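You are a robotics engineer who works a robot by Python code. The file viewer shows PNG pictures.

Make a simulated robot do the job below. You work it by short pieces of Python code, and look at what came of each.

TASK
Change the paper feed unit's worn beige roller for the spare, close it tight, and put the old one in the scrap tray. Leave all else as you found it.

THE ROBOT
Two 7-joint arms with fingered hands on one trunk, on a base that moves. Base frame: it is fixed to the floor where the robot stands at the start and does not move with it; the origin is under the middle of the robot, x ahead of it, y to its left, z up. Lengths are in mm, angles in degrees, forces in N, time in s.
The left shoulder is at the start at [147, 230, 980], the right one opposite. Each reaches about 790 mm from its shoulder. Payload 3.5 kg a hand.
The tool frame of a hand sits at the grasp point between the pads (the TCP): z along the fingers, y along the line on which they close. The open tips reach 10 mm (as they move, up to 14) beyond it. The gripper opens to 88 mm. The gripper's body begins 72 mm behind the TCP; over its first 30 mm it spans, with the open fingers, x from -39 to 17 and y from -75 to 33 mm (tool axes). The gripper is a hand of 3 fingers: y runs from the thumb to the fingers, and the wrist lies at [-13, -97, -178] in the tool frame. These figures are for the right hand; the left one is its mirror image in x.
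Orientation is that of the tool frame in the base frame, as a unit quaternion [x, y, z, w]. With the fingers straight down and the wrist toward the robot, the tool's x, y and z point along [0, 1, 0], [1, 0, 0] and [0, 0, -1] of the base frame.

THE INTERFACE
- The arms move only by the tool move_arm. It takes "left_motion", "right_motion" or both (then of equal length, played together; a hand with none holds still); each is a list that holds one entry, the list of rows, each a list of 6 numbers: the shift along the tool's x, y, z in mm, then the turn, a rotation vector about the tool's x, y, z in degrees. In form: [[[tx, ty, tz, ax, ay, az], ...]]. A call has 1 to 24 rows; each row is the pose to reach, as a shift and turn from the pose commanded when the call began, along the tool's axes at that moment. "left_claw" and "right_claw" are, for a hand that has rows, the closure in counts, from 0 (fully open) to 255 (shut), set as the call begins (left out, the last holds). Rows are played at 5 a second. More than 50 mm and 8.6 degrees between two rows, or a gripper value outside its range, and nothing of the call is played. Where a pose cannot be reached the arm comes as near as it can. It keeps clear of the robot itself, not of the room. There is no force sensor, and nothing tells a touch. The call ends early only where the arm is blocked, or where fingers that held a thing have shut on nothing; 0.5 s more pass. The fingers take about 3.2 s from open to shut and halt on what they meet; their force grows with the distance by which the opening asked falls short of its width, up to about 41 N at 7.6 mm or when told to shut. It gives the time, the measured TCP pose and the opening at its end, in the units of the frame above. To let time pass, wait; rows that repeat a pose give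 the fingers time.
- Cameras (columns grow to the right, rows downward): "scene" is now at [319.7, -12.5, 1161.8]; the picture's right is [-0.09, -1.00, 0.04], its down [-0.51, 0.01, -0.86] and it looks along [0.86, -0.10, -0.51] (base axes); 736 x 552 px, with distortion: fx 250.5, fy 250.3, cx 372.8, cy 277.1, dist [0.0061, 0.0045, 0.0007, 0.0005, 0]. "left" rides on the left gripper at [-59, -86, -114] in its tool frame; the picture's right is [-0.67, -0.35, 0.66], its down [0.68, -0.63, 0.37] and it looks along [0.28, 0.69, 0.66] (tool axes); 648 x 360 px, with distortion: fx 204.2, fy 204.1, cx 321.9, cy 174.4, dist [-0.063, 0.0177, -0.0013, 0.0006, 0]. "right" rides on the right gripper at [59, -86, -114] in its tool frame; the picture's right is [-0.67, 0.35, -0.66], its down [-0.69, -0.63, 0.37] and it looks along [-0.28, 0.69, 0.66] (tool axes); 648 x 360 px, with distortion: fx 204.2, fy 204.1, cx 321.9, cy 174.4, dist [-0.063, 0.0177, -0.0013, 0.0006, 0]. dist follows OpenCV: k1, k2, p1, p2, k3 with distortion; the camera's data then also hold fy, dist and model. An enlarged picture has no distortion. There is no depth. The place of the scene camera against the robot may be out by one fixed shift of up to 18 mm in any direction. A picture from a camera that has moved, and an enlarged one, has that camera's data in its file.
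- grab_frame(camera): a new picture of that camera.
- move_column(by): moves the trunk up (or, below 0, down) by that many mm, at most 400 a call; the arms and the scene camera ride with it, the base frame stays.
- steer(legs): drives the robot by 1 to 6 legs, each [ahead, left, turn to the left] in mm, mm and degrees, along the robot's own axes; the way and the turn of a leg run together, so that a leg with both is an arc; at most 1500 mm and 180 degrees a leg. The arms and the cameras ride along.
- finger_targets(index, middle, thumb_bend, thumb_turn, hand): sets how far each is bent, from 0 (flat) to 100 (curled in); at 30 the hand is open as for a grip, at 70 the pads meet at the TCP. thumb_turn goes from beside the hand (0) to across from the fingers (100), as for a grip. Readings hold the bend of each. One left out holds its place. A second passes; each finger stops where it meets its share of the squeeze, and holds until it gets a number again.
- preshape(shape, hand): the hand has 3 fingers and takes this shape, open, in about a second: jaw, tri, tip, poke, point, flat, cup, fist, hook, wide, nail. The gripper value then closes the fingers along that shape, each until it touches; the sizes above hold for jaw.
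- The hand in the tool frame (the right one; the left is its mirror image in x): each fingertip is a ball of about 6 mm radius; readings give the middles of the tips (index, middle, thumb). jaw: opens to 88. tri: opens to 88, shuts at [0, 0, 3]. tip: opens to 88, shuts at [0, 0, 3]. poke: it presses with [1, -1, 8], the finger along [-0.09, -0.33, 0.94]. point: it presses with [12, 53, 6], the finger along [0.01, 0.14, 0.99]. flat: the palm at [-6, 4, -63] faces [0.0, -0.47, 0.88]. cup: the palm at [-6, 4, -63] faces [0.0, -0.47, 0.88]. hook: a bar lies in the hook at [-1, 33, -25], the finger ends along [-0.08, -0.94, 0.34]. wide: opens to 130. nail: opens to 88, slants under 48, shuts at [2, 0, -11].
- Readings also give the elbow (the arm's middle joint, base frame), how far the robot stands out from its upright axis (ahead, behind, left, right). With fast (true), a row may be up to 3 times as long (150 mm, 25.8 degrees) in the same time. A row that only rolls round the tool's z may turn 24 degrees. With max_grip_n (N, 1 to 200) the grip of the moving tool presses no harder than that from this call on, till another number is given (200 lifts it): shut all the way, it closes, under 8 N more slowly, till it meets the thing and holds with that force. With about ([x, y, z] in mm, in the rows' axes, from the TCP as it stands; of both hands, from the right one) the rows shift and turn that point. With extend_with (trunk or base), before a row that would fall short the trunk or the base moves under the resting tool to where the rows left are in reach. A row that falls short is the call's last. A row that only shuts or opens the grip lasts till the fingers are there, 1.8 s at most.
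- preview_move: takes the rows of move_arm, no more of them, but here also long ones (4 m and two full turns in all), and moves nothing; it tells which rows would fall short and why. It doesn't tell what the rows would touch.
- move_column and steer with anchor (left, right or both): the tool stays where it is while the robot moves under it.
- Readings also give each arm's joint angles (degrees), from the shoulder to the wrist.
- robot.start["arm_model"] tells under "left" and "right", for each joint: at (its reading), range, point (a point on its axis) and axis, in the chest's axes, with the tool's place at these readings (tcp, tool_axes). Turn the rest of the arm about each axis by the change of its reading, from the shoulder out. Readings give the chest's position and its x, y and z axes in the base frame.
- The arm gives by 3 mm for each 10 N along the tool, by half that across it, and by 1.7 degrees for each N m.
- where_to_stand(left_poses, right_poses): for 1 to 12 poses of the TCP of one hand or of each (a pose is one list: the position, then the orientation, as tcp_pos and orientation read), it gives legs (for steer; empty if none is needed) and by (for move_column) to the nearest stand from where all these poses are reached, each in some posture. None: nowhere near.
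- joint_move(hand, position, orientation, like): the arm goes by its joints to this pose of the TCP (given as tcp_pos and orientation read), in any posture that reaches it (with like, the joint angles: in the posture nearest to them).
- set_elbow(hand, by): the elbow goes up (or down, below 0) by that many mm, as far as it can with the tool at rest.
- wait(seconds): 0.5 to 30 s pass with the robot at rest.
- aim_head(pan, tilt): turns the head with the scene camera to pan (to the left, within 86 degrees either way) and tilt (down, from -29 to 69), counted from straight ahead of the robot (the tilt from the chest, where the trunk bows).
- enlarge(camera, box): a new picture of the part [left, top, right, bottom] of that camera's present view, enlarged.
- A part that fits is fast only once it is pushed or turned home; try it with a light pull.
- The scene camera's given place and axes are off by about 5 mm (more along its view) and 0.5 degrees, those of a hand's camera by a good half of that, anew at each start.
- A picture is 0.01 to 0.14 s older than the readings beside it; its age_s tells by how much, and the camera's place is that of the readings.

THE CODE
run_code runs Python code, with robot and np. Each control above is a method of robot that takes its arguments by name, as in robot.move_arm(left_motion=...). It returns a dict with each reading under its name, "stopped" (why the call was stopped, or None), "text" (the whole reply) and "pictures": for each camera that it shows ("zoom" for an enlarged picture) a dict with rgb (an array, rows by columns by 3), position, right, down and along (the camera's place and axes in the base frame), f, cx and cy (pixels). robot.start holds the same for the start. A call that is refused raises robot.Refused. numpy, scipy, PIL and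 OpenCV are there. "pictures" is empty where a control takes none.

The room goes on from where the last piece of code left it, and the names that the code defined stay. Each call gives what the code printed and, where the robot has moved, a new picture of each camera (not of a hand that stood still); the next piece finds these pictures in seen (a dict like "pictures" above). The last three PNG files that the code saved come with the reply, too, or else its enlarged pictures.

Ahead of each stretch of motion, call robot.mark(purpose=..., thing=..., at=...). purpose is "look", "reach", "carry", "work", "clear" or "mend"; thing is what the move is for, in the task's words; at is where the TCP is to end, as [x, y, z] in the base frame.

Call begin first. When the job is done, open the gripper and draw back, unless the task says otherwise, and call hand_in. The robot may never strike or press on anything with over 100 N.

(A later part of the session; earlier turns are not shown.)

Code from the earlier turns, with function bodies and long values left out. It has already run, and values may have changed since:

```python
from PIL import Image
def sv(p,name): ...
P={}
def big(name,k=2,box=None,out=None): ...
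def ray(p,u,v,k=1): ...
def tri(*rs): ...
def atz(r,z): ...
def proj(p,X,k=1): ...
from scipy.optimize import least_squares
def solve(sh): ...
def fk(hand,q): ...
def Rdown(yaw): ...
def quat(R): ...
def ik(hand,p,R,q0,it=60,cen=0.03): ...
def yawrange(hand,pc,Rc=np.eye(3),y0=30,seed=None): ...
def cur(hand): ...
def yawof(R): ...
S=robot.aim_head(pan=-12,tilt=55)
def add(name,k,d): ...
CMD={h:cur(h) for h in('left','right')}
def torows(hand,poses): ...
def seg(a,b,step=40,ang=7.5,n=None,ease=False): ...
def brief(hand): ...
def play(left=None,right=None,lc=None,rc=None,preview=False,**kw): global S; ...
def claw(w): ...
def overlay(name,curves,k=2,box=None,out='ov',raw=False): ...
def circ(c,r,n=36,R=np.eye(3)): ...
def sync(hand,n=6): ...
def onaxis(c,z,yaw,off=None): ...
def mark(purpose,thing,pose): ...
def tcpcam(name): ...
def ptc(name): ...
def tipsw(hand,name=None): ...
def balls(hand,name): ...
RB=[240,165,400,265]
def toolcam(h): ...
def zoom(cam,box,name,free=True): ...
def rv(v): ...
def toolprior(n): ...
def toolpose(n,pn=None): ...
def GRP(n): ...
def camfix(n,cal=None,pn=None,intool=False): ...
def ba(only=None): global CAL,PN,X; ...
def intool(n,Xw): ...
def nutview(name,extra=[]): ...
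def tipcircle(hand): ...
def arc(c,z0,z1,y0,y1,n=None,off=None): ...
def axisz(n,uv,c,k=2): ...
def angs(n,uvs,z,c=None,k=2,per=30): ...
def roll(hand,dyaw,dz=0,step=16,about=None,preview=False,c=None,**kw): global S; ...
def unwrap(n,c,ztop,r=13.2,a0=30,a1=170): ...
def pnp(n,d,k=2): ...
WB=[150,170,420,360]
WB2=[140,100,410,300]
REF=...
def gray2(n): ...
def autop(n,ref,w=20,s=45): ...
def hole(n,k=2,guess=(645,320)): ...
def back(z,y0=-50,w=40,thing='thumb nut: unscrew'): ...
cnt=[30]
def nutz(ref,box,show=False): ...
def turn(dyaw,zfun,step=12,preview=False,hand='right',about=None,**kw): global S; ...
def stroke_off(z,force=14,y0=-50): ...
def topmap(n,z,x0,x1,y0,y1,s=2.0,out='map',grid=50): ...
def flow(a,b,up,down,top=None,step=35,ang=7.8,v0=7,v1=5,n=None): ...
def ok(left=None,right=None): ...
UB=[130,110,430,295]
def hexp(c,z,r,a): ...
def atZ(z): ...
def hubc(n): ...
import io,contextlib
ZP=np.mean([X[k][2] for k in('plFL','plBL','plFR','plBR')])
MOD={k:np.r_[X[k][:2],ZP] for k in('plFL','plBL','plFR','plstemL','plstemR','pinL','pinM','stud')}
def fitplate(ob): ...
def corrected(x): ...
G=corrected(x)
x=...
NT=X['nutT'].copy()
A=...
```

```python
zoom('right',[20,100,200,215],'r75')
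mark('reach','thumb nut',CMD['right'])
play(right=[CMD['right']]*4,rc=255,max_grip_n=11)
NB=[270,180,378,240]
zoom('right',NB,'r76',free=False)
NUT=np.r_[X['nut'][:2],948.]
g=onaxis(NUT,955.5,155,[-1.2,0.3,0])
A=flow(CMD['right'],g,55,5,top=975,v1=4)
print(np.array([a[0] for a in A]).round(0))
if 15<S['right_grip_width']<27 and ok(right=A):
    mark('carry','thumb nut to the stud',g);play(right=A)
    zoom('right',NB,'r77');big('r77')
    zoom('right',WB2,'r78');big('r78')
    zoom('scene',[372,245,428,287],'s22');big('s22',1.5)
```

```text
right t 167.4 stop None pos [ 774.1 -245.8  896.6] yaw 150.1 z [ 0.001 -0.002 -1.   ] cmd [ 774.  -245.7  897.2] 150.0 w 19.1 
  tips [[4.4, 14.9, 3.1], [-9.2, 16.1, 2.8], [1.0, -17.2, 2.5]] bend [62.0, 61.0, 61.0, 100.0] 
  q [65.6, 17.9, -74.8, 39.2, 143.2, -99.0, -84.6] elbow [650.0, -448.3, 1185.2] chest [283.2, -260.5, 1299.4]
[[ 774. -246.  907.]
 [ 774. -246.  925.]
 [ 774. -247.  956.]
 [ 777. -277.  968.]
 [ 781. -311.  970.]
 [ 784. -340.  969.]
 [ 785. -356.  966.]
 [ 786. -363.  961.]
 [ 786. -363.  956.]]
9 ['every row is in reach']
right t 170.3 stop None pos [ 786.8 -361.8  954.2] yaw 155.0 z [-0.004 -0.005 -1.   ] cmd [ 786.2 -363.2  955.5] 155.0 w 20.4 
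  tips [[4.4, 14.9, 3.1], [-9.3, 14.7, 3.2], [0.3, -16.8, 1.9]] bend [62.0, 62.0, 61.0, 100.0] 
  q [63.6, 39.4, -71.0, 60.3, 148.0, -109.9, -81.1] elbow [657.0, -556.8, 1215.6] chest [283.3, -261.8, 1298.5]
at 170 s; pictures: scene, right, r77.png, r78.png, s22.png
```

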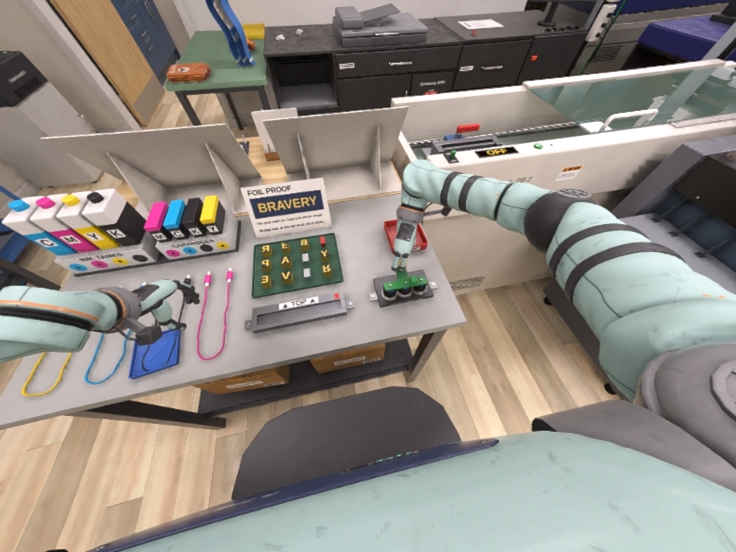

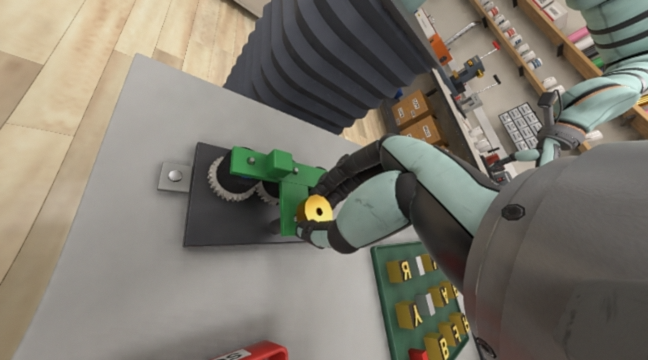

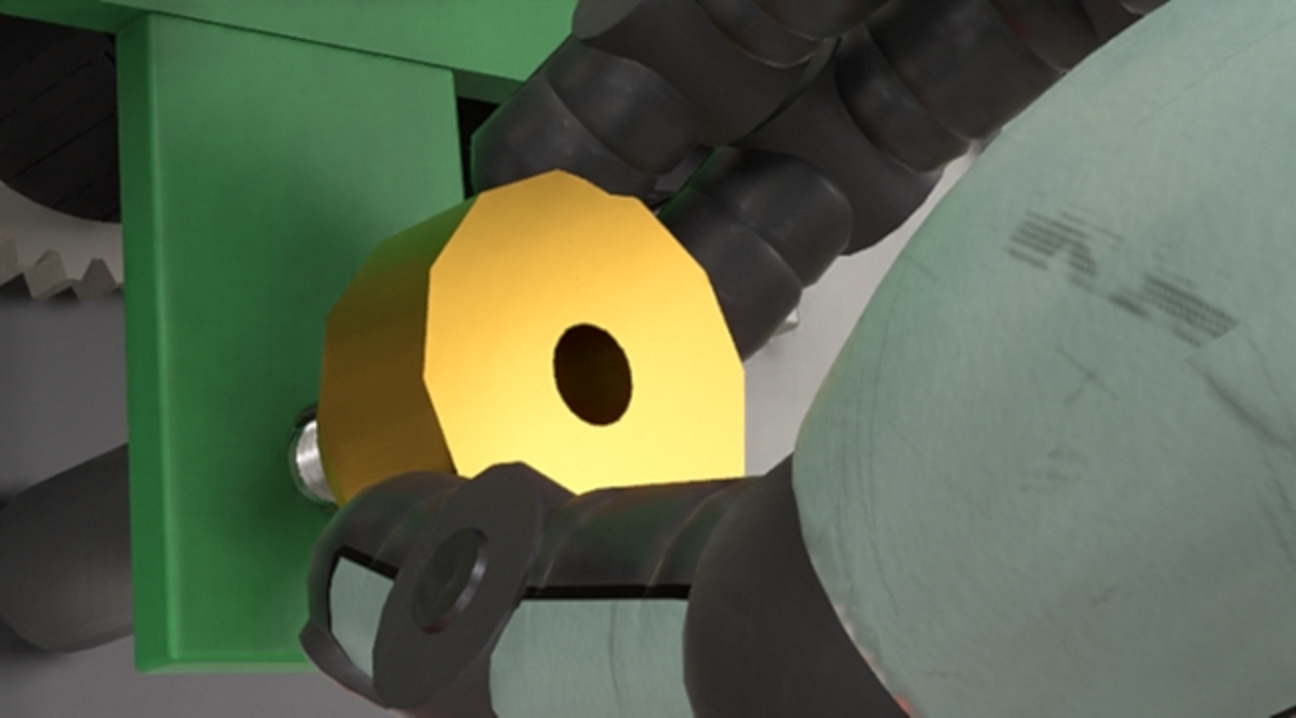

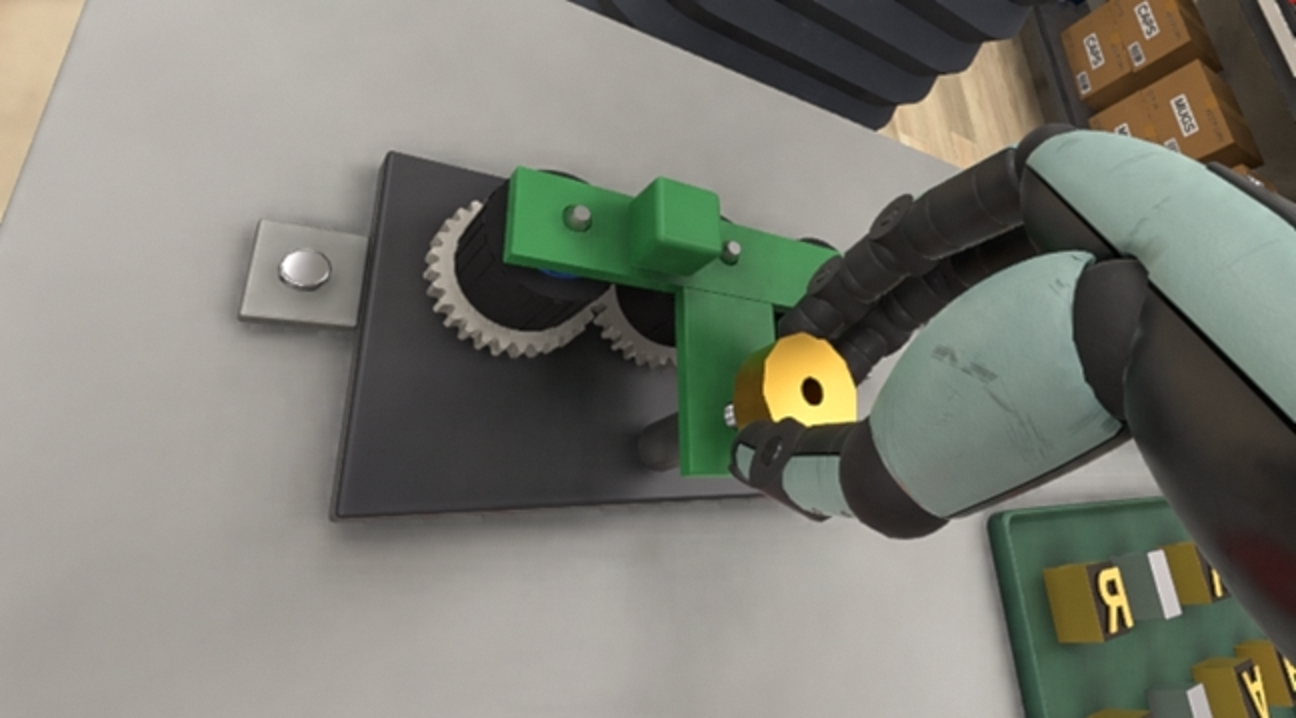

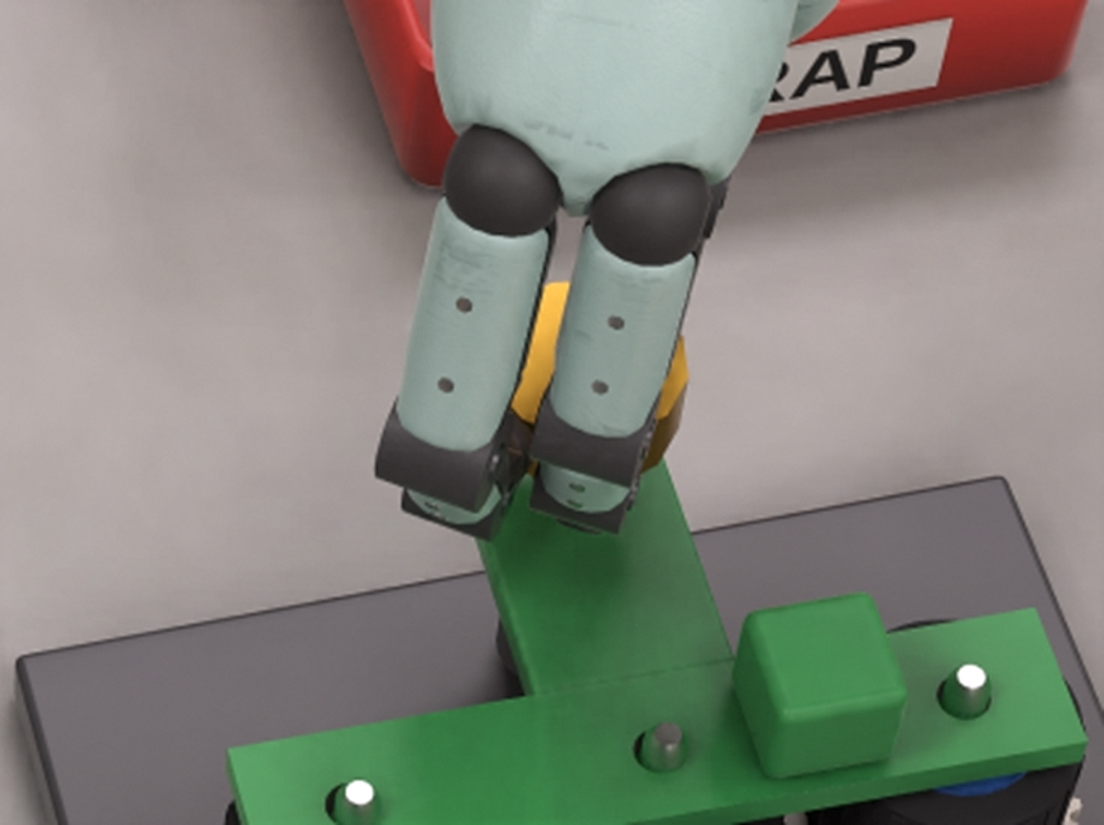

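```python
d=dict(pinR=(582,212),pinM=(733,247),baseFR=(390,152),baseBR=(338,516),tabRF=(260,220),tabRB=(240,318))
REF['r78']=d;add('r78',2,d)
add('r74',2,dict(tabLF=(627,153),tabLB=(636,239),baseBL=(571,428),nutT=(773.5,391)))
add('s22',1.5,dict(pinL=(360,794),pinM=(667,734),pinR=(970,678),baseBL=(19,659),baseBR=(1003,477)))
with contextlib.redirect_stdout(io.StringIO()): ba([])
for a,b,ref in(('r46','r47','r39'),('r48','r49','r21')):
    autop(b,ref);print(a,axisz(a,hole(a)[0],X['nut']))
AX=tri(ray(camfix('r46'),*hole('r46')[0],2),ray(camfix('r48'),*hole('r48')[0],2));print('axis',AX,X['nut'],X['stud'])
def fitnut(n,h,top,bot,c0,r=13.5,hh=11.0,free=False,sz=0.5):
    cam=camfix(n);c0=np.array(c0,float)
    def ang(uv,z):
        d=atz(ray(cam,*uv,2),z)-atz(ray(cam,*h,2),c0[2]);return np.degrees(np.arctan2(d[1],d[0]))
    at=np.array([ang(u,c0[2]) for u in top]);ab=np.array([ang(u,c0[2]-11) for u in bot])
    ph=np.degrees(np.angle(np.exp(1j*np.radians(at*12)).sum()))/12
    at=np.round((at-ph)/30)*30;ab=np.round((ab-ph)/30)*30
    def f(x):
        rr,h2=(x[6],x[7]) if free else(r,hh)
        M=np.array([[0,0,0]]+[[rr*np.cos(np.radians(a+x[5])),rr*np.sin(np.radians(a+x[5])),z] for a,z in [(a,0) for a in at]+[(a,-h2) for a in ab]])
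        e=(proj(cam,M@rv([x[3],x[4],0]).T+x[:3],2)-np.array([h]+top+bot)).ravel()/2
        return np.r_[e,(x[2]-c0[2])/sz,(x[6:]-[r,hh])*1e-3]
    s=least_squares(f,np.r_[c0,0,0,ph,r,hh]);x=s.x;axv=rv([x[3],x[4],0])[:,2]
    print(n,'nut',x.round(2),'res',s.fun.std().round(2),'bottom',(x[:3]-19*axv).round(2),'in tool',intool(n,x[:3]));return x
x0=fitnut('r73',tuple(hole('r73')[0]+0.5),[(540,332),(542,267),(571,222),(617,205),(667,222),(707,265),(730,323),(730,384),(708,433),(665,457),(612,446),(565,399)],[(477,357),(482,295),(513,250)],X['nutT'],free=True,sz=0.05)
p,R=toolpose('r77');c0=p+R@intool('r73',X['nutT']);print(p,p-CMD['right'][0],c0)
x1=fitnut('r77',(593.5,374.5),[(424,377),(430,269),(479,195),(556,169),(641,200),(706,273),(745,373)],[(326,322),(378,244),(318,418)],c0,x0[6],x0[7])
```

```text
matched ['pinR', 'pinM', 'baseFR', 'baseBR', 'tabRF', 'tabRB']
r47 tool [ 786.46 -363.64  948.6 ] 154.89 [-0.0013  0.0011 -1.    ] res px 1.4
r46 (array([ 786.12, -362.11,  952.6 ]), 0.33)
matched ['pinL', 'pinM', 'baseBL', 'tabLB']
r49 tool [ 787.53 -360.31  947.54] -50.15 [ 0.0054  0.0048 -1.    ] res px 0.7
r48 (array([ 786.02, -361.97,  951.83]), -0.38)
axis (array([ 785.9, -361.7,  952.1]), [0.1, 0.1]) [ 786.4048493  -361.94324772  948.0626669 ] [ 786.05337285 -361.98213419  935.95785005]
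r73 nut [ 774.48 -244.79  900.03    0.37    0.02   11.7    13.55   10.92] res 0.28 bottom [ 774.47 -244.67  881.03] in tool [-1.19 -0.25 -3.03]
[ 786.43619112 -362.77248277  954.66477543] [ 0.25937489  0.38939933 -0.83522457] [ 786.95341758 -361.7957525   957.68966795]
r77 nut [ 787.3  -361.45  958.02    0.38   -0.55  -14.89   13.55   10.92] res 0.87 bottom [ 787.48 -361.32  939.02] in tool [-1.55 -0.21 -3.36]
at 170 s; pictures: none, as the robot has not moved
```

```python
NUT=np.array([786.1,-361.85,948.]);X['nut'][:2]=NUT[:2]
OFF=np.array([-1.5,-0.2,0])
p1=CMD['right'][0]+[-1.2,-0.35,0];R1=CMD['right'][1]
mark('work','thumb nut: start on the stud',atZ(947.8))
play(right=[atZ(z) for z in(954.5,953,951.5,950,948.7,947.8)])
nutz('r78',WB2,True)
zoom('right',NB,'r79',free=False);big('r79')
```

```text
right t 171.8 stop None pos [ 784.6 -363.1  949.7] yaw 154.8 z [-0.004 -0.005 -1.   ] cmd [ 785.  -363.5  947.8] 155.0 w 20.6 
  tips [[4.7, 14.1, 3.5], [-9.3, 14.7, 3.2], [0.2, -16.6, 2.3]] bend [63.0, 62.0, 61.0, 100.0] 
  q [63.0, 39.1, -70.9, 59.9, 147.4, -109.6, -81.7] elbow [655.1, -560.7, 1213.5] chest [282.8, -261.5, 1298.6]
matched ['pinR', 'pinM', 'baseFR', 'baseBR', 'tabRF', 'tabRB']
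r53 tool [ 785.26 -363.31  948.5 ] 154.82 [-0.0041 -0.0063 -1.    ] res px 1.0
NUT r52 [649.1 328.7] 2247 (array([ 786.22, -361.78,  952.36]), -0.14) [-1.76 -0.21 -3.88]
at 172 s; pictures: scene, right, r52.png, r79.png
```

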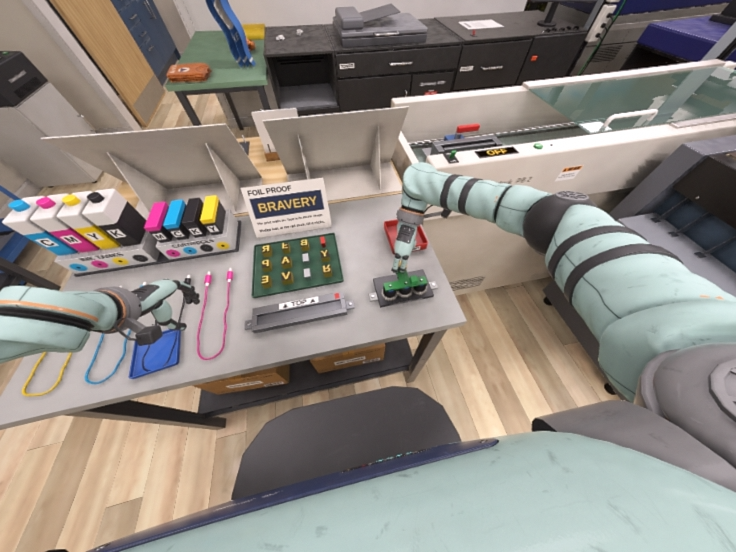

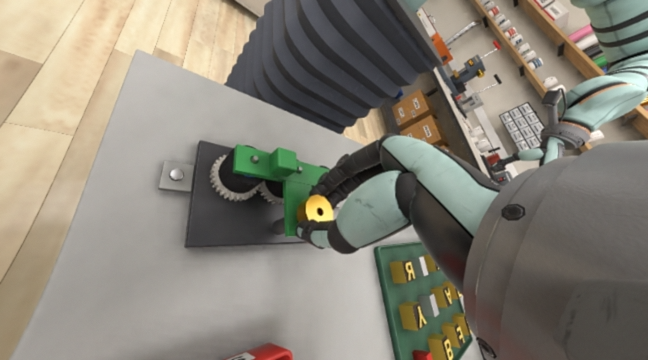

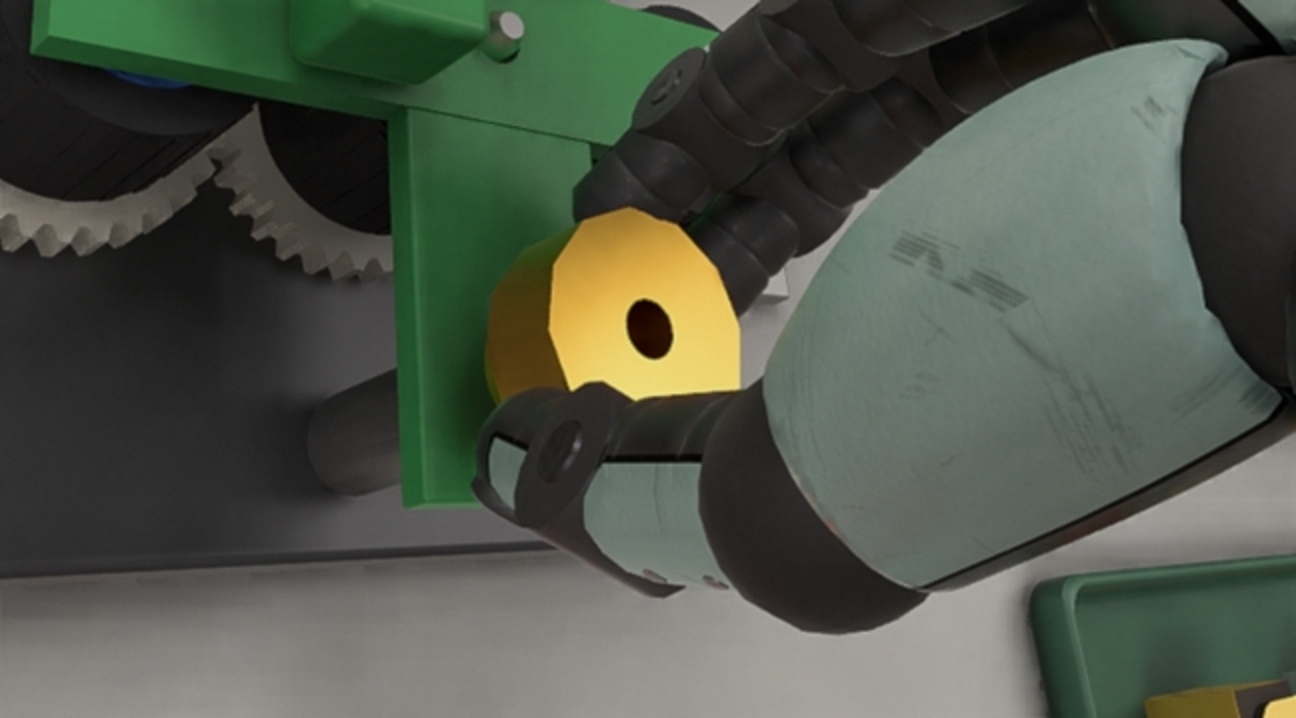

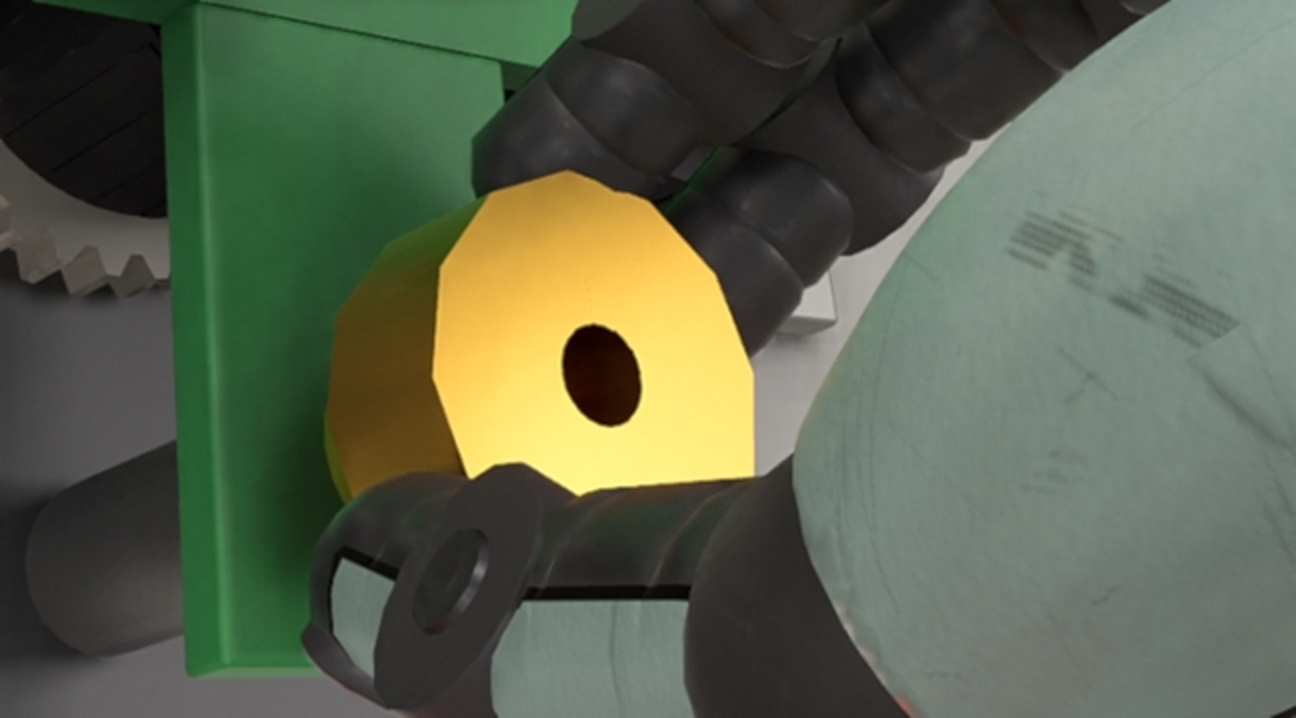

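```python
cnt[0]=100
for n,ref in(('r5',None),('r10',None),('r48',None),('r46',None)): print(n,axisz(n,hole(n)[0],X['nut']))
p,R=CMD['right'];ab=R.T@(NUT-p);ab[2]=0;print(ab)
zf=lambda a:-0.9*a
y0=[y for y in(-50,-45,-40,-30) if turn(y-155,zf,about=ab,step=10,preview=True)][0]
mark('work','thumb nut: screw on',onaxis(NUT,946.9,y0))
turn(y0-155,zf,about=ab,step=10)
print(nutz('r21',WB,True));big('r%d'%(cnt[0]+1))
```

```text
r5 (array([ 786.26, -361.84,  948.48]), 0.16)
r10 (array([ 786.09, -361.85,  948.57]), -0.01)
r48 (array([ 786.01, -361.86,  951.95]), -0.09)
r46 (array([ 786.  , -361.91,  952.36]), 0.12)
[-1.98085466 -0.31560846  0.        ]
right t 176.9 stop None pos [ 787.  -359.2  947.1] yaw -50.0 z [ 0.002  0.005 -1.   ] cmd [ 787.8 -360.8  946.9] -50.0 w 20.0 
  tips [[4.7, 14.1, 3.5], [-8.6, 15.4, 3.2], [0.7, -15.9, 2.3]] bend [62.0, 62.0, 61.0, 100.0] 
  q [40.1, 29.5, -49.7, 98.3, 76.1, -150.3, 171.7] elbow [593.7, -555.5, 1106.5] chest [283.1, -261.6, 1301.2]
matched ['pinL', 'pinM', 'baseBL', 'tabLB']
r103 tool [ 787.79 -360.12  947.65] -49.97 [ 0.0026  0.0054 -1.    ] res px 0.6
NUT r102 [655.4 329.8] 2203 (array([ 786.02, -361.86,  951.6 ]), -0.08) [-2.45  0.19 -3.97]
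(np.float64(951.6), np.float64(947.6471071003183))
at 177 s; pictures: scene, right, r102.png, r103.png
```

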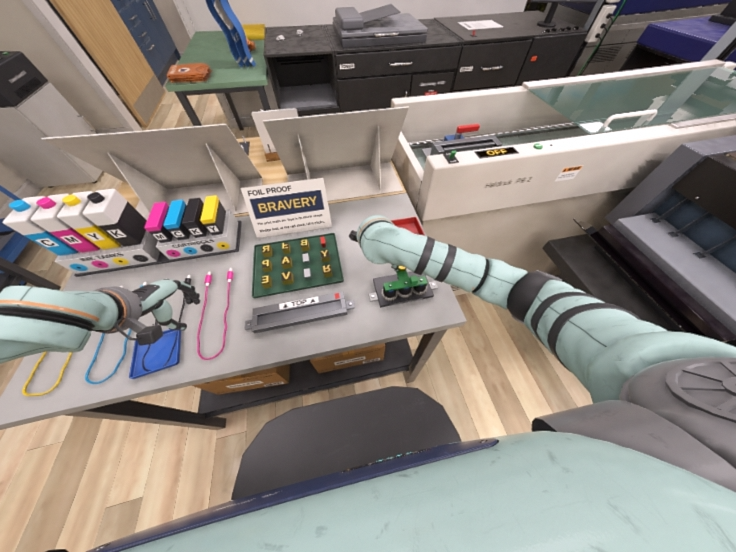

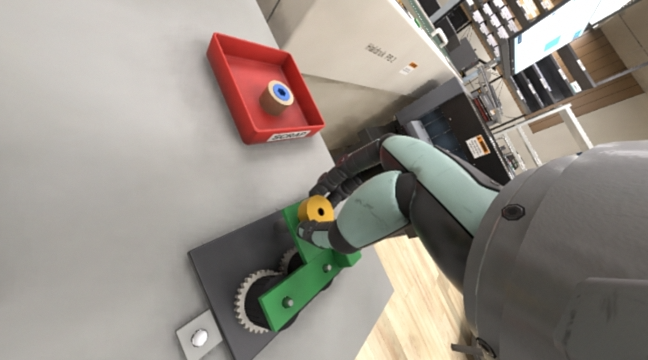

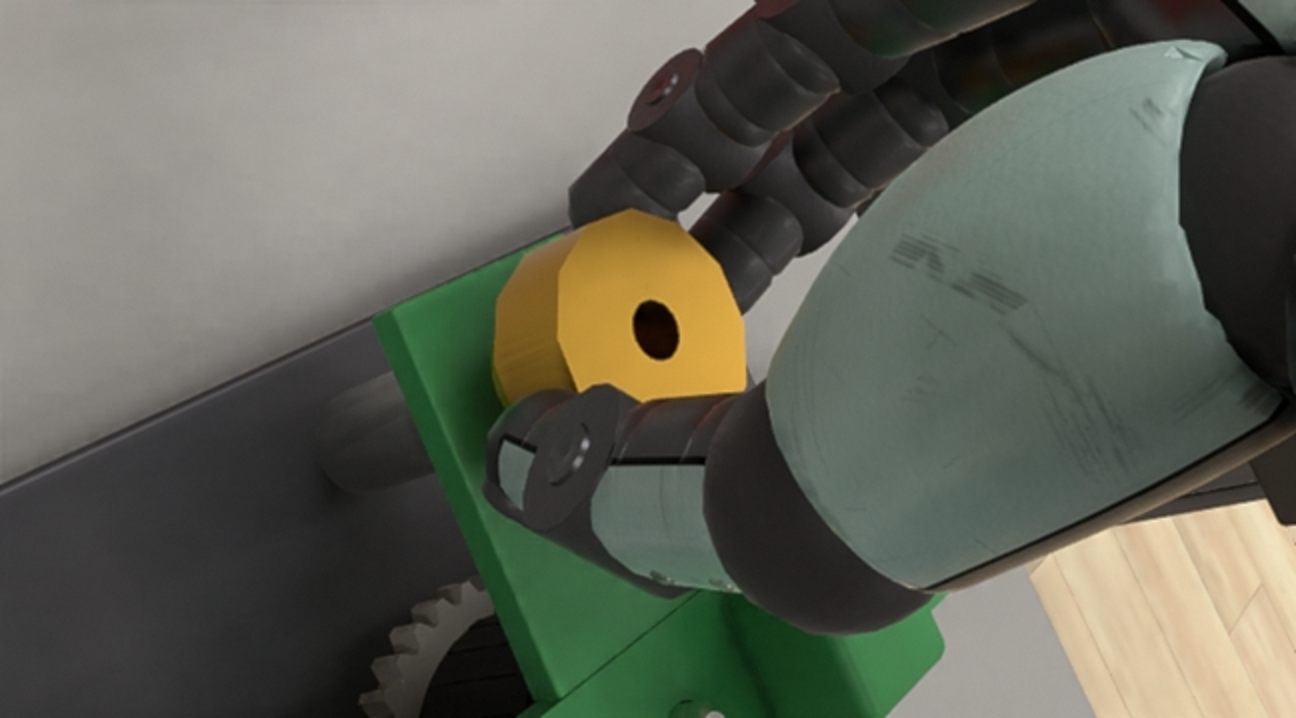

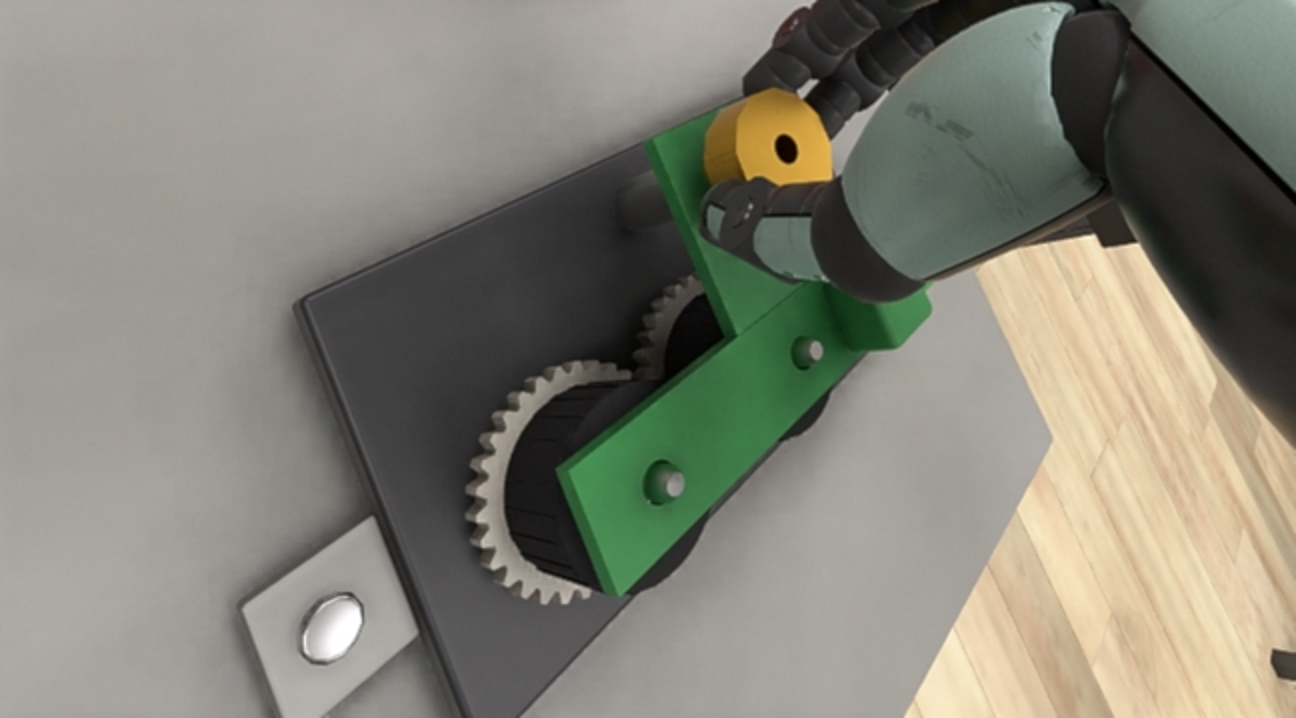

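```python
OFF=np.array([-0.3,0.2,0])
def stroke_on(ztop,force=14,y1=155,y0=-45,show=True,thing='thumb nut: screw on'):
    zg=ztop-3.8
    mark('work',thing,onaxis(NUT,zg,y1))
    play(right=[CMD['right']],rc=claw(40))
    if S['right_grip_width']<32: play(right=[CMD['right']],rc=claw(40))
    p,R=CMD['right'];ab=R.T@(NUT-p);ab[2]=0;ab=(ab+OFF)/2
    dz=zg-p[2];yy=yawof(R)
    y1=[y for y in(y1,y1-10,y1-20,y1-30) if turn(y-yy,lambda a:dz*a,16,True,about=ab) and turn(y+6-yy,lambda a:dz*a,16,True,about=ab)][0]
    turn(y1-yy,lambda a:dz*a,16,about=ab)
    mark('work',thing,onaxis(NUT,zg-0.6,y0))
    play(right=[onaxis(NUT,zg,y1)]*5,rc=255,max_grip_n=force)
    zoom('right',NB,'rA',free=False)
    zf=lambda a:-0.6*a
    y0=[y for y in(y0,y0+5,y0+15) if turn(y-y1,zf,12,True)][0]
    turn(y0-y1,zf,12)
    zoom('right',NB,'rB',free=False)
    Image.fromarray(np.hstack([P['rA']['rgb'][:,100:450],P['rB']['rgb'][:,100:450]])).resize((1400,718),Image.BICUBIC).save('cmp.png')
    return nutz('r21',WB)[0],y1-y0
zt=951.6
for i in range(4):
    z,a=stroke_on(zt);print('DOWN',zt-z,a,z);dn=zt-z;zt=z
    if not 0.25<dn<0.9: break
```

```text
right t 178.3 stop None pos [ 787.6 -359.8  946.9] yaw -49.9 z [-0.003  0.001 -1.   ] cmd [ 787.8 -360.8  946.9] -50.0 w 39.4 
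  tips [[4.9, 25.7, 3.3], [-10.2, 26.7, 3.2], [-0.5, -26.3, 2.4]] bend [52.0, 52.0, 54.0, 100.0] 
  q [40.1, 29.4, -49.8, 98.0, 76.0, -150.2, 171.4] elbow [593.7, -555.5, 1106.5] chest [283.3, -261.9, 1301.2]
right t 181.7 stop None pos [ 785.5 -360.8  947.9] yaw 155.3 z [-0.004  0.002 -1.   ] cmd [ 786.4 -362.5  947.8] 155.0 w 39.7 
  tips [[4.9, 25.7, 3.3], [-10.2, 26.7, 3.2], [-0.5, -26.6, 1.9]] bend [52.0, 52.0, 53.0, 100.0] 
  q [63.4, 39.2, -71.9, 59.7, 148.0, -108.7, -83.0] elbow [658.1, -560.4, 1212.5] chest [282.8, -261.5, 1299.0]
right t 184.2 stop None pos [ 786.2 -361.7  947.4] yaw 155.0 z [-0.003  0.001 -1.   ] cmd [ 786.2 -362.2  947.8] 155.0 w 17.4 
  tips [[5.2, 15.2, 4.6], [-9.0, 12.5, 2.6], [-0.1, -17.7, 1.8]] bend [62.0, 63.0, 60.0, 100.0] 
  q [63.6, 39.2, -72.0, 59.8, 147.9, -108.5, -82.6] elbow [655.6, -554.7, 1212.9] chest [282.5, -261.9, 1299.0]
right t 188.6 stop None pos [ 786.7 -362.5  947.1] yaw -44.8 z [ 0.  0. -1.] cmd [ 786.2 -361.5  947.2] -45.0 w 17.3 
  tips [[6.2, 15.1, 3.5], [-9.0, 12.5, 2.6], [1.1, -17.0, 1.9]] bend [62.0, 64.0, 61.0, 100.0] 
  q [45.8, 36.1, -59.5, 101.1, 76.5, -139.2, 168.3] elbow [612.2, -576.2, 1137.2] chest [282.7, -262.1, 1300.2]
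matched ['pinL', 'pinM', 'baseBL', 'tabLB']
r105 tool [ 785.9  -362.5   947.08] -44.89 [ 0.0012  0.001  -1.    ] res px 0.7
NUT r104 [636.4 313.3] 2294 (array([ 786.2 , -361.83,  951.46]), 0.1) [ 0.69 -0.26 -4.38]
DOWN 0.13999999999998636 200 951.46
at 189 s; pictures: scene, right, cmp.png
```

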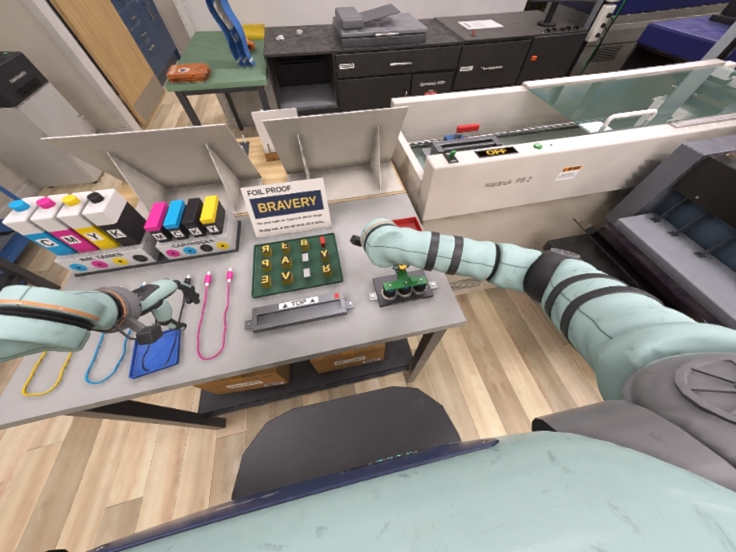

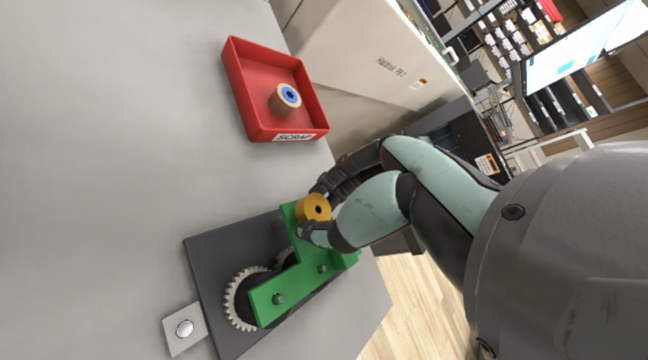

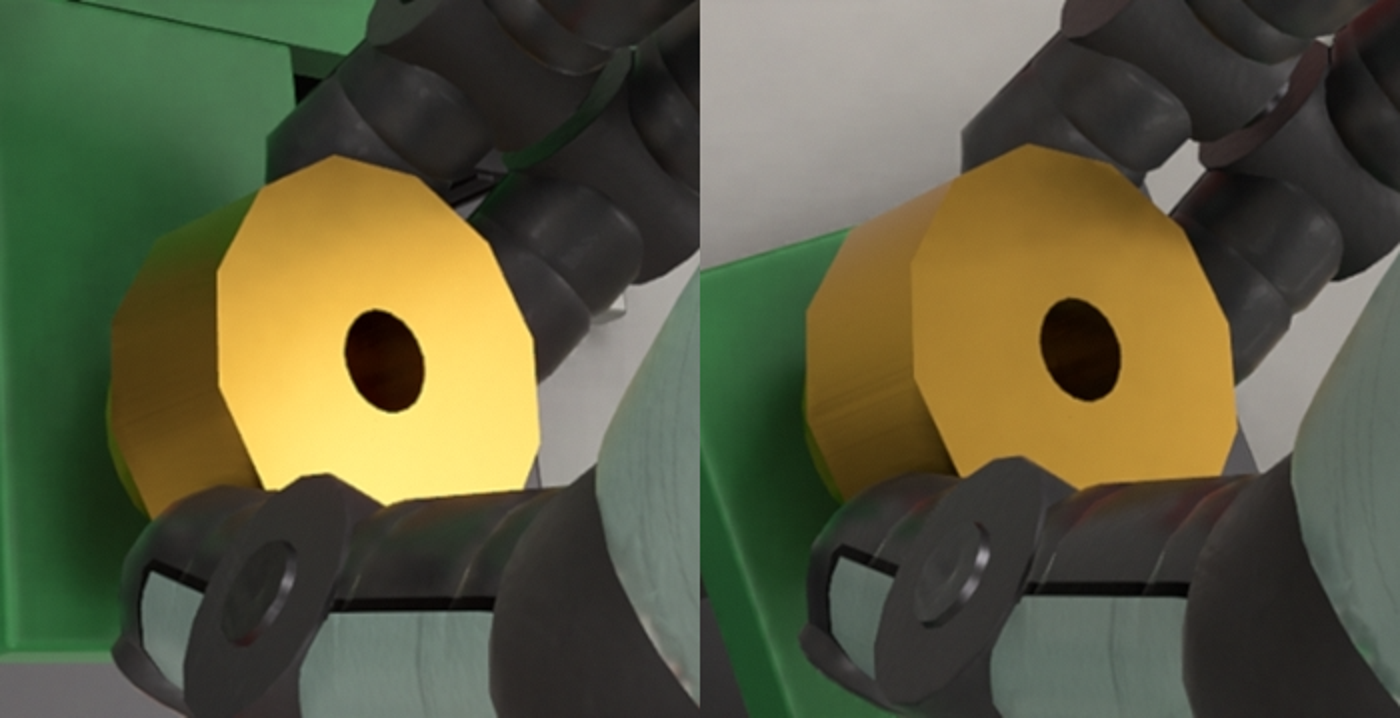

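```python
overlay('r105',[X[k] for k in('pinL','pinM','baseBL','tabLB')]);big('r104')
```

```text
at 189 s; pictures: ov.png, r104.png
```

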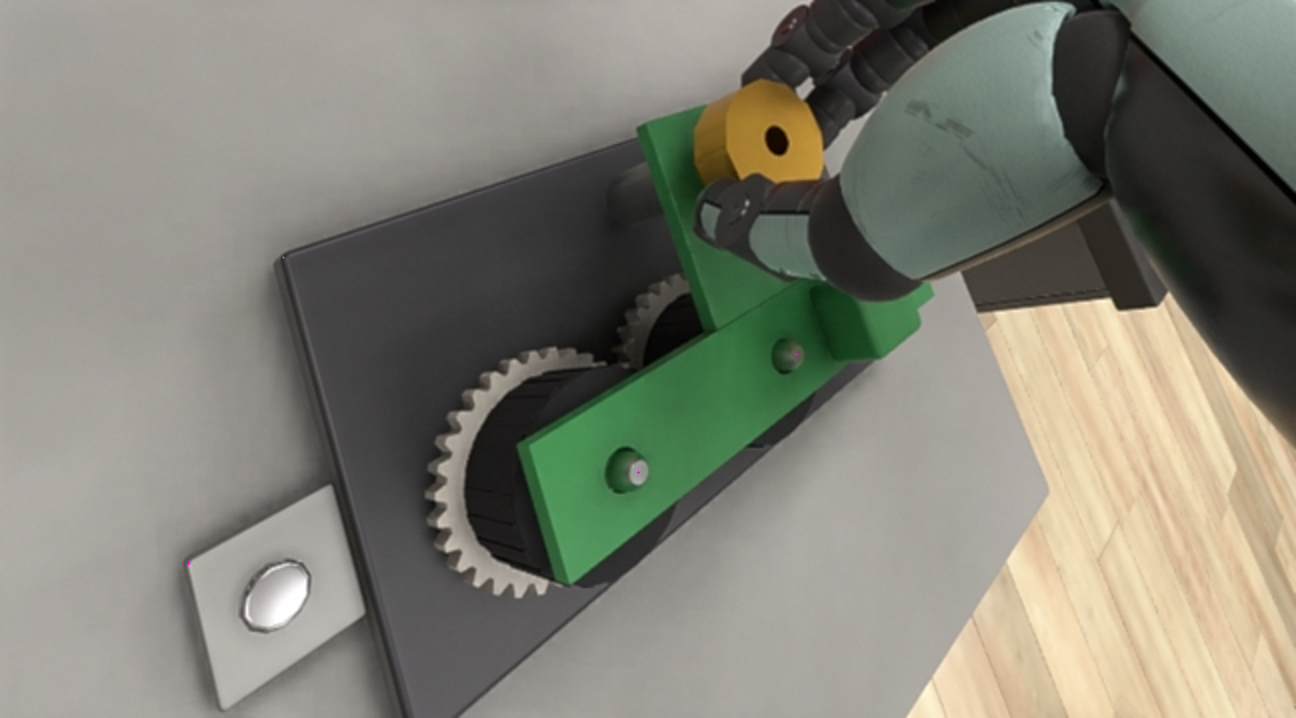

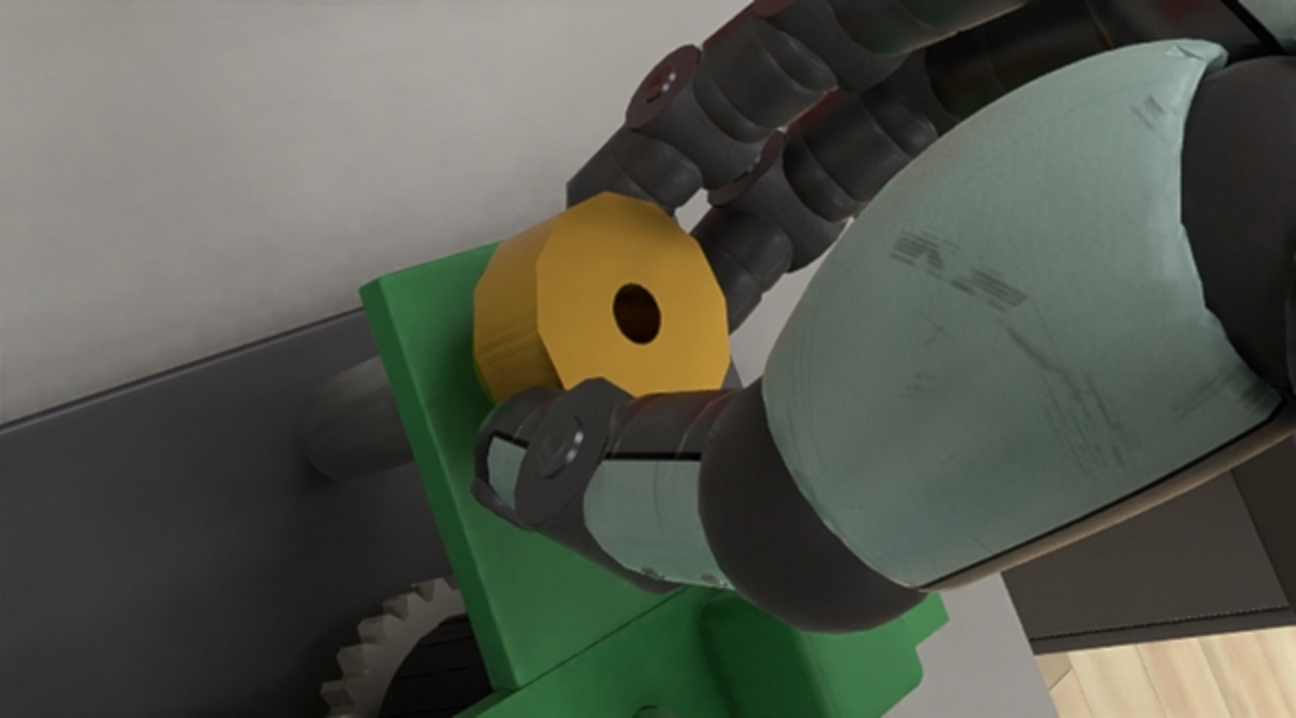

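```python
REF['r105']={k:tuple(np.round(proj(camfix('r105'),X[k],2)).astype(int)) for k in('pinL','pinM','baseBL','tabLB')}
REF['r21_']=REF['r21'];P['r21_']=P['r21']
_nutz=nutz
def nutz(ref,box,show=False): return _nutz('r105' if ref=='r21' else ref,box,show)
for i in range(3):
    z,a=stroke_on(zt-0.2);print('DOWN',zt-z,a,z);dn=zt-z;zt=z
    if not 0.25<dn<1.1: break
```

```text
right t 189.9 stop None pos [ 786.1 -362.   947.2] yaw -44.8 z [ 0.  0. -1.] cmd [ 786.2 -361.5  947.2] -45.0 w 38.3 
  tips [[5.1, 25.9, 4.1], [-9.3, 25.8, 3.0], [-0.2, -26.7, 2.7]] bend [51.0, 52.0, 53.0, 100.0] 
  q [45.8, 36.0, -59.5, 101.0, 76.5, -139.3, 168.2] elbow [613.0, -577.3, 1138.5] chest [282.2, -262.3, 1299.1]
right t 193.3 stop None pos [ 786.  -361.6  946.9] yaw 154.9 z [-0.006  0.001 -1.   ] cmd [ 786.2 -362.2  947.5] 155.0 w 37.8 
  tips [[5.1, 25.9, 4.1], [-9.3, 25.8, 3.0], [-0.2, -26.7, 2.7]] bend [51.0, 52.0, 53.0, 100.0] 
  q [65.2, 39.6, -76.1, 59.3, 150.0, -106.0, -85.1] elbow [660.8, -555.4, 1222.7] chest [283.6, -260.4, 1299.7]
right t 195.4 stop None pos [ 786.2 -363.7  948. ] yaw 154.9 z [-0.007  0.    -1.   ] cmd [ 786.2 -362.2  947.5] 155.0 w 18.2 
  tips [[5.3, 13.9, 4.4], [-9.3, 15.0, 3.3], [0.1, -17.1, 2.6]] bend [62.0, 62.0, 60.0, 100.0] 
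  q [65.2, 39.6, -76.1, 59.5, 150.0, -106.0, -84.9] elbow [660.8, -555.4, 1222.7] chest [282.1, -262.0, 1299.6]
right t 199.9 stop None pos [ 788.1 -362.2  946.7] yaw -45.1 z [ 0.006 -0.004 -1.   ] cmd [ 786.2 -361.5  946.9] -45.0 w 17.2 
  tips [[5.9, 14.4, 4.1], [-8.1, 14.8, 4.0], [0.1, -17.1, 2.6]] bend [62.0, 61.0, 60.0, 100.0] 
  q [50.9, 38.4, -66.3, 101.0, 79.2, -135.0, 171.0] elbow [625.6, -578.4, 1157.7] chest [283.6, -261.8, 1299.5]
matched ['pinL', 'pinM', 'baseBL', 'tabLB']
r107 tool [ 787.38 -361.38  946.48] -45.12 [ 0.0067 -0.0026 -1.    ] res px 0.4
NUT r106 [646.7 327.3] 2218 (array([ 786.1 , -361.85,  950.67]), -0.0) [-1.23 -0.54 -4.2 ]
DOWN 0.7900000000000773 200 950.67
right t 201.2 stop None pos [ 785.5 -361.   946.8] yaw -45.0 z [ 0.  0. -1.] cmd [ 786.2 -361.5  946.9] -45.0 w 40.0 
  tips [[5.4, 25.6, 2.7], [-8.9, 26.1, 3.0], [-0.6, -26.4, 2.0]] bend [52.0, 52.0, 53.0, 100.0] 
  q [50.9, 38.4, -66.4, 100.9, 79.2, -134.6, 170.6] elbow [625.6, -578.4, 1157.7] chest [282.9, -261.2, 1299.7]
right t 204.8 stop None pos [ 786.8 -361.2  947.7] yaw 155.1 z [-0.002 -0.004 -1.   ] cmd [ 786.2 -362.2  946.7] 155.0 w 40.1 
  tips [[5.4, 25.6, 2.7], [-8.9, 26.1, 3.0], [-0.6, -26.4, 2.0]] bend [52.0, 52.0, 52.0, 100.0] 
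  q [66.8, 39.9, -79.1, 59.8, 151.7, -104.4, -86.1] elbow [659.2, -555.1, 1228.8] chest [283.5, -261.5, 1298.7]
right t 206.9 stop None pos [ 787.2 -361.7  947.2] yaw 154.9 z [-0.002 -0.004 -1.   ] cmd [ 786.2 -362.2  946.7] 155.0 w 19.5 
  tips [[4.9, 15.1, 2.3], [-9.6, 13.9, 2.7], [-1.4, -17.3, 1.8]] bend [62.0, 63.0, 60.0, 100.0] 
  q [66.8, 39.9, -79.1, 59.8, 151.6, -104.3, -86.1] elbow [659.2, -555.1, 1228.8] chest [284.0, -261.9, 1298.7]
right t 211.3 stop None pos [ 786.6 -360.6  945.7] yaw -44.7 z [ 0.004 -0.    -1.   ] cmd [ 786.2 -361.5  946.1] -45.0 w 19.1 
  tips [[4.9, 15.1, 2.3], [-9.6, 13.9, 2.7], [-1.0, -16.0, 1.3]] bend [62.0, 63.0, 61.0, 100.0] 
  q [52.9, 39.4, -69.0, 101.3, 79.8, -132.6, 171.3] elbow [631.0, -579.3, 1169.2] chest [282.8, -262.0, 1298.5]
matched ['pinL', 'pinM', 'baseBL', 'tabLB']
r109 tool [ 786.12 -361.61  945.88] -44.86 [ 0.0056  0.001  -1.    ] res px 0.6
NUT r108 [640.9 315.5] 2247 (array([ 786.18, -361.83,  949.91]), 0.08) [-0.09  0.21 -4.03]
DOWN 0.7599999999999909 200 949.91
right t 212.6 stop None pos [ 786.5 -360.7  945.3] yaw -44.7 z [ 0.003 -0.001 -1.   ] cmd [ 786.2 -361.5  946.1] -45.0 w 39.8 
  tips [[5.2, 24.5, 3.1], [-10.0, 26.8, 2.9], [0.2, -26.4, 3.1]] bend [53.0, 52.0, 53.0, 100.0] 
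  q [52.9, 39.3, -69.0, 101.3, 79.9, -132.7, 171.4] elbow [632.3, -573.9, 1172.9] chest [283.2, -262.4, 1298.5]
right t 216.1 stop None pos [ 786.1 -362.5  945.7] yaw 155.3 z [ 0.001  0.003 -1.   ] cmd [ 786.2 -362.2  945.9] 155.0 w 40.1 
  tips [[5.2, 24.5, 3.1], [-10.0, 26.8, 2.9], [0.2, -26.4, 3.1]] bend [53.0, 52.0, 52.0, 100.0] 
  q [65.7, 39.9, -77.2, 60.0, 150.1, -105.0, -85.7] elbow [662.8, -556.9, 1222.8] chest [283.8, -261.5, 1298.3]
right t 218.3 stop None pos [ 784.4 -362.7  946.1] yaw 154.9 z [ 0.003 -0.001 -1.   ] cmd [ 786.2 -362.2  945.9] 155.0 w 20.2 
  tips [[6.5, 14.9, 3.0], [-8.9, 14.9, 3.0], [-0.1, -15.7, 1.8]] bend [62.0, 62.0, 61.0, 100.0] 
  q [65.8, 40.0, -77.3, 60.1, 150.1, -104.8, -85.5] elbow [662.8, -556.9, 1222.8] chest [283.9, -262.4, 1297.7]
right t 222.8 stop None pos [ 786.  -361.2  944.7] yaw -45.0 z [-0.003 -0.003 -1.   ] cmd [ 786.2 -361.5  945.3] -45.0 w 18.2 
  tips [[4.9, 16.3, 3.2], [-8.9, 14.9, 3.0], [0.0, -16.0, 2.5]] bend [61.0, 61.0, 62.0, 100.0] 
  q [49.7, 37.7, -64.6, 100.7, 78.9, -136.0, 170.1] elbow [627.1, -576.1, 1155.0] chest [284.2, -261.3, 1299.7]
matched ['pinL', 'pinM', 'baseBL', 'tabLB']
r111 tool [ 786.65 -361.04  945.03] -45.04 [-0.0022 -0.0026 -1.    ] res px 0.6
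NUT r110 [648.1 320.2] 2225 (array([ 786.1 , -361.85,  949.34]), 0.0) [-0.98  0.19 -4.31]
DOWN 0.5699999999999363 200 949.34
at 223 s; pictures: scene, cmp.png
```

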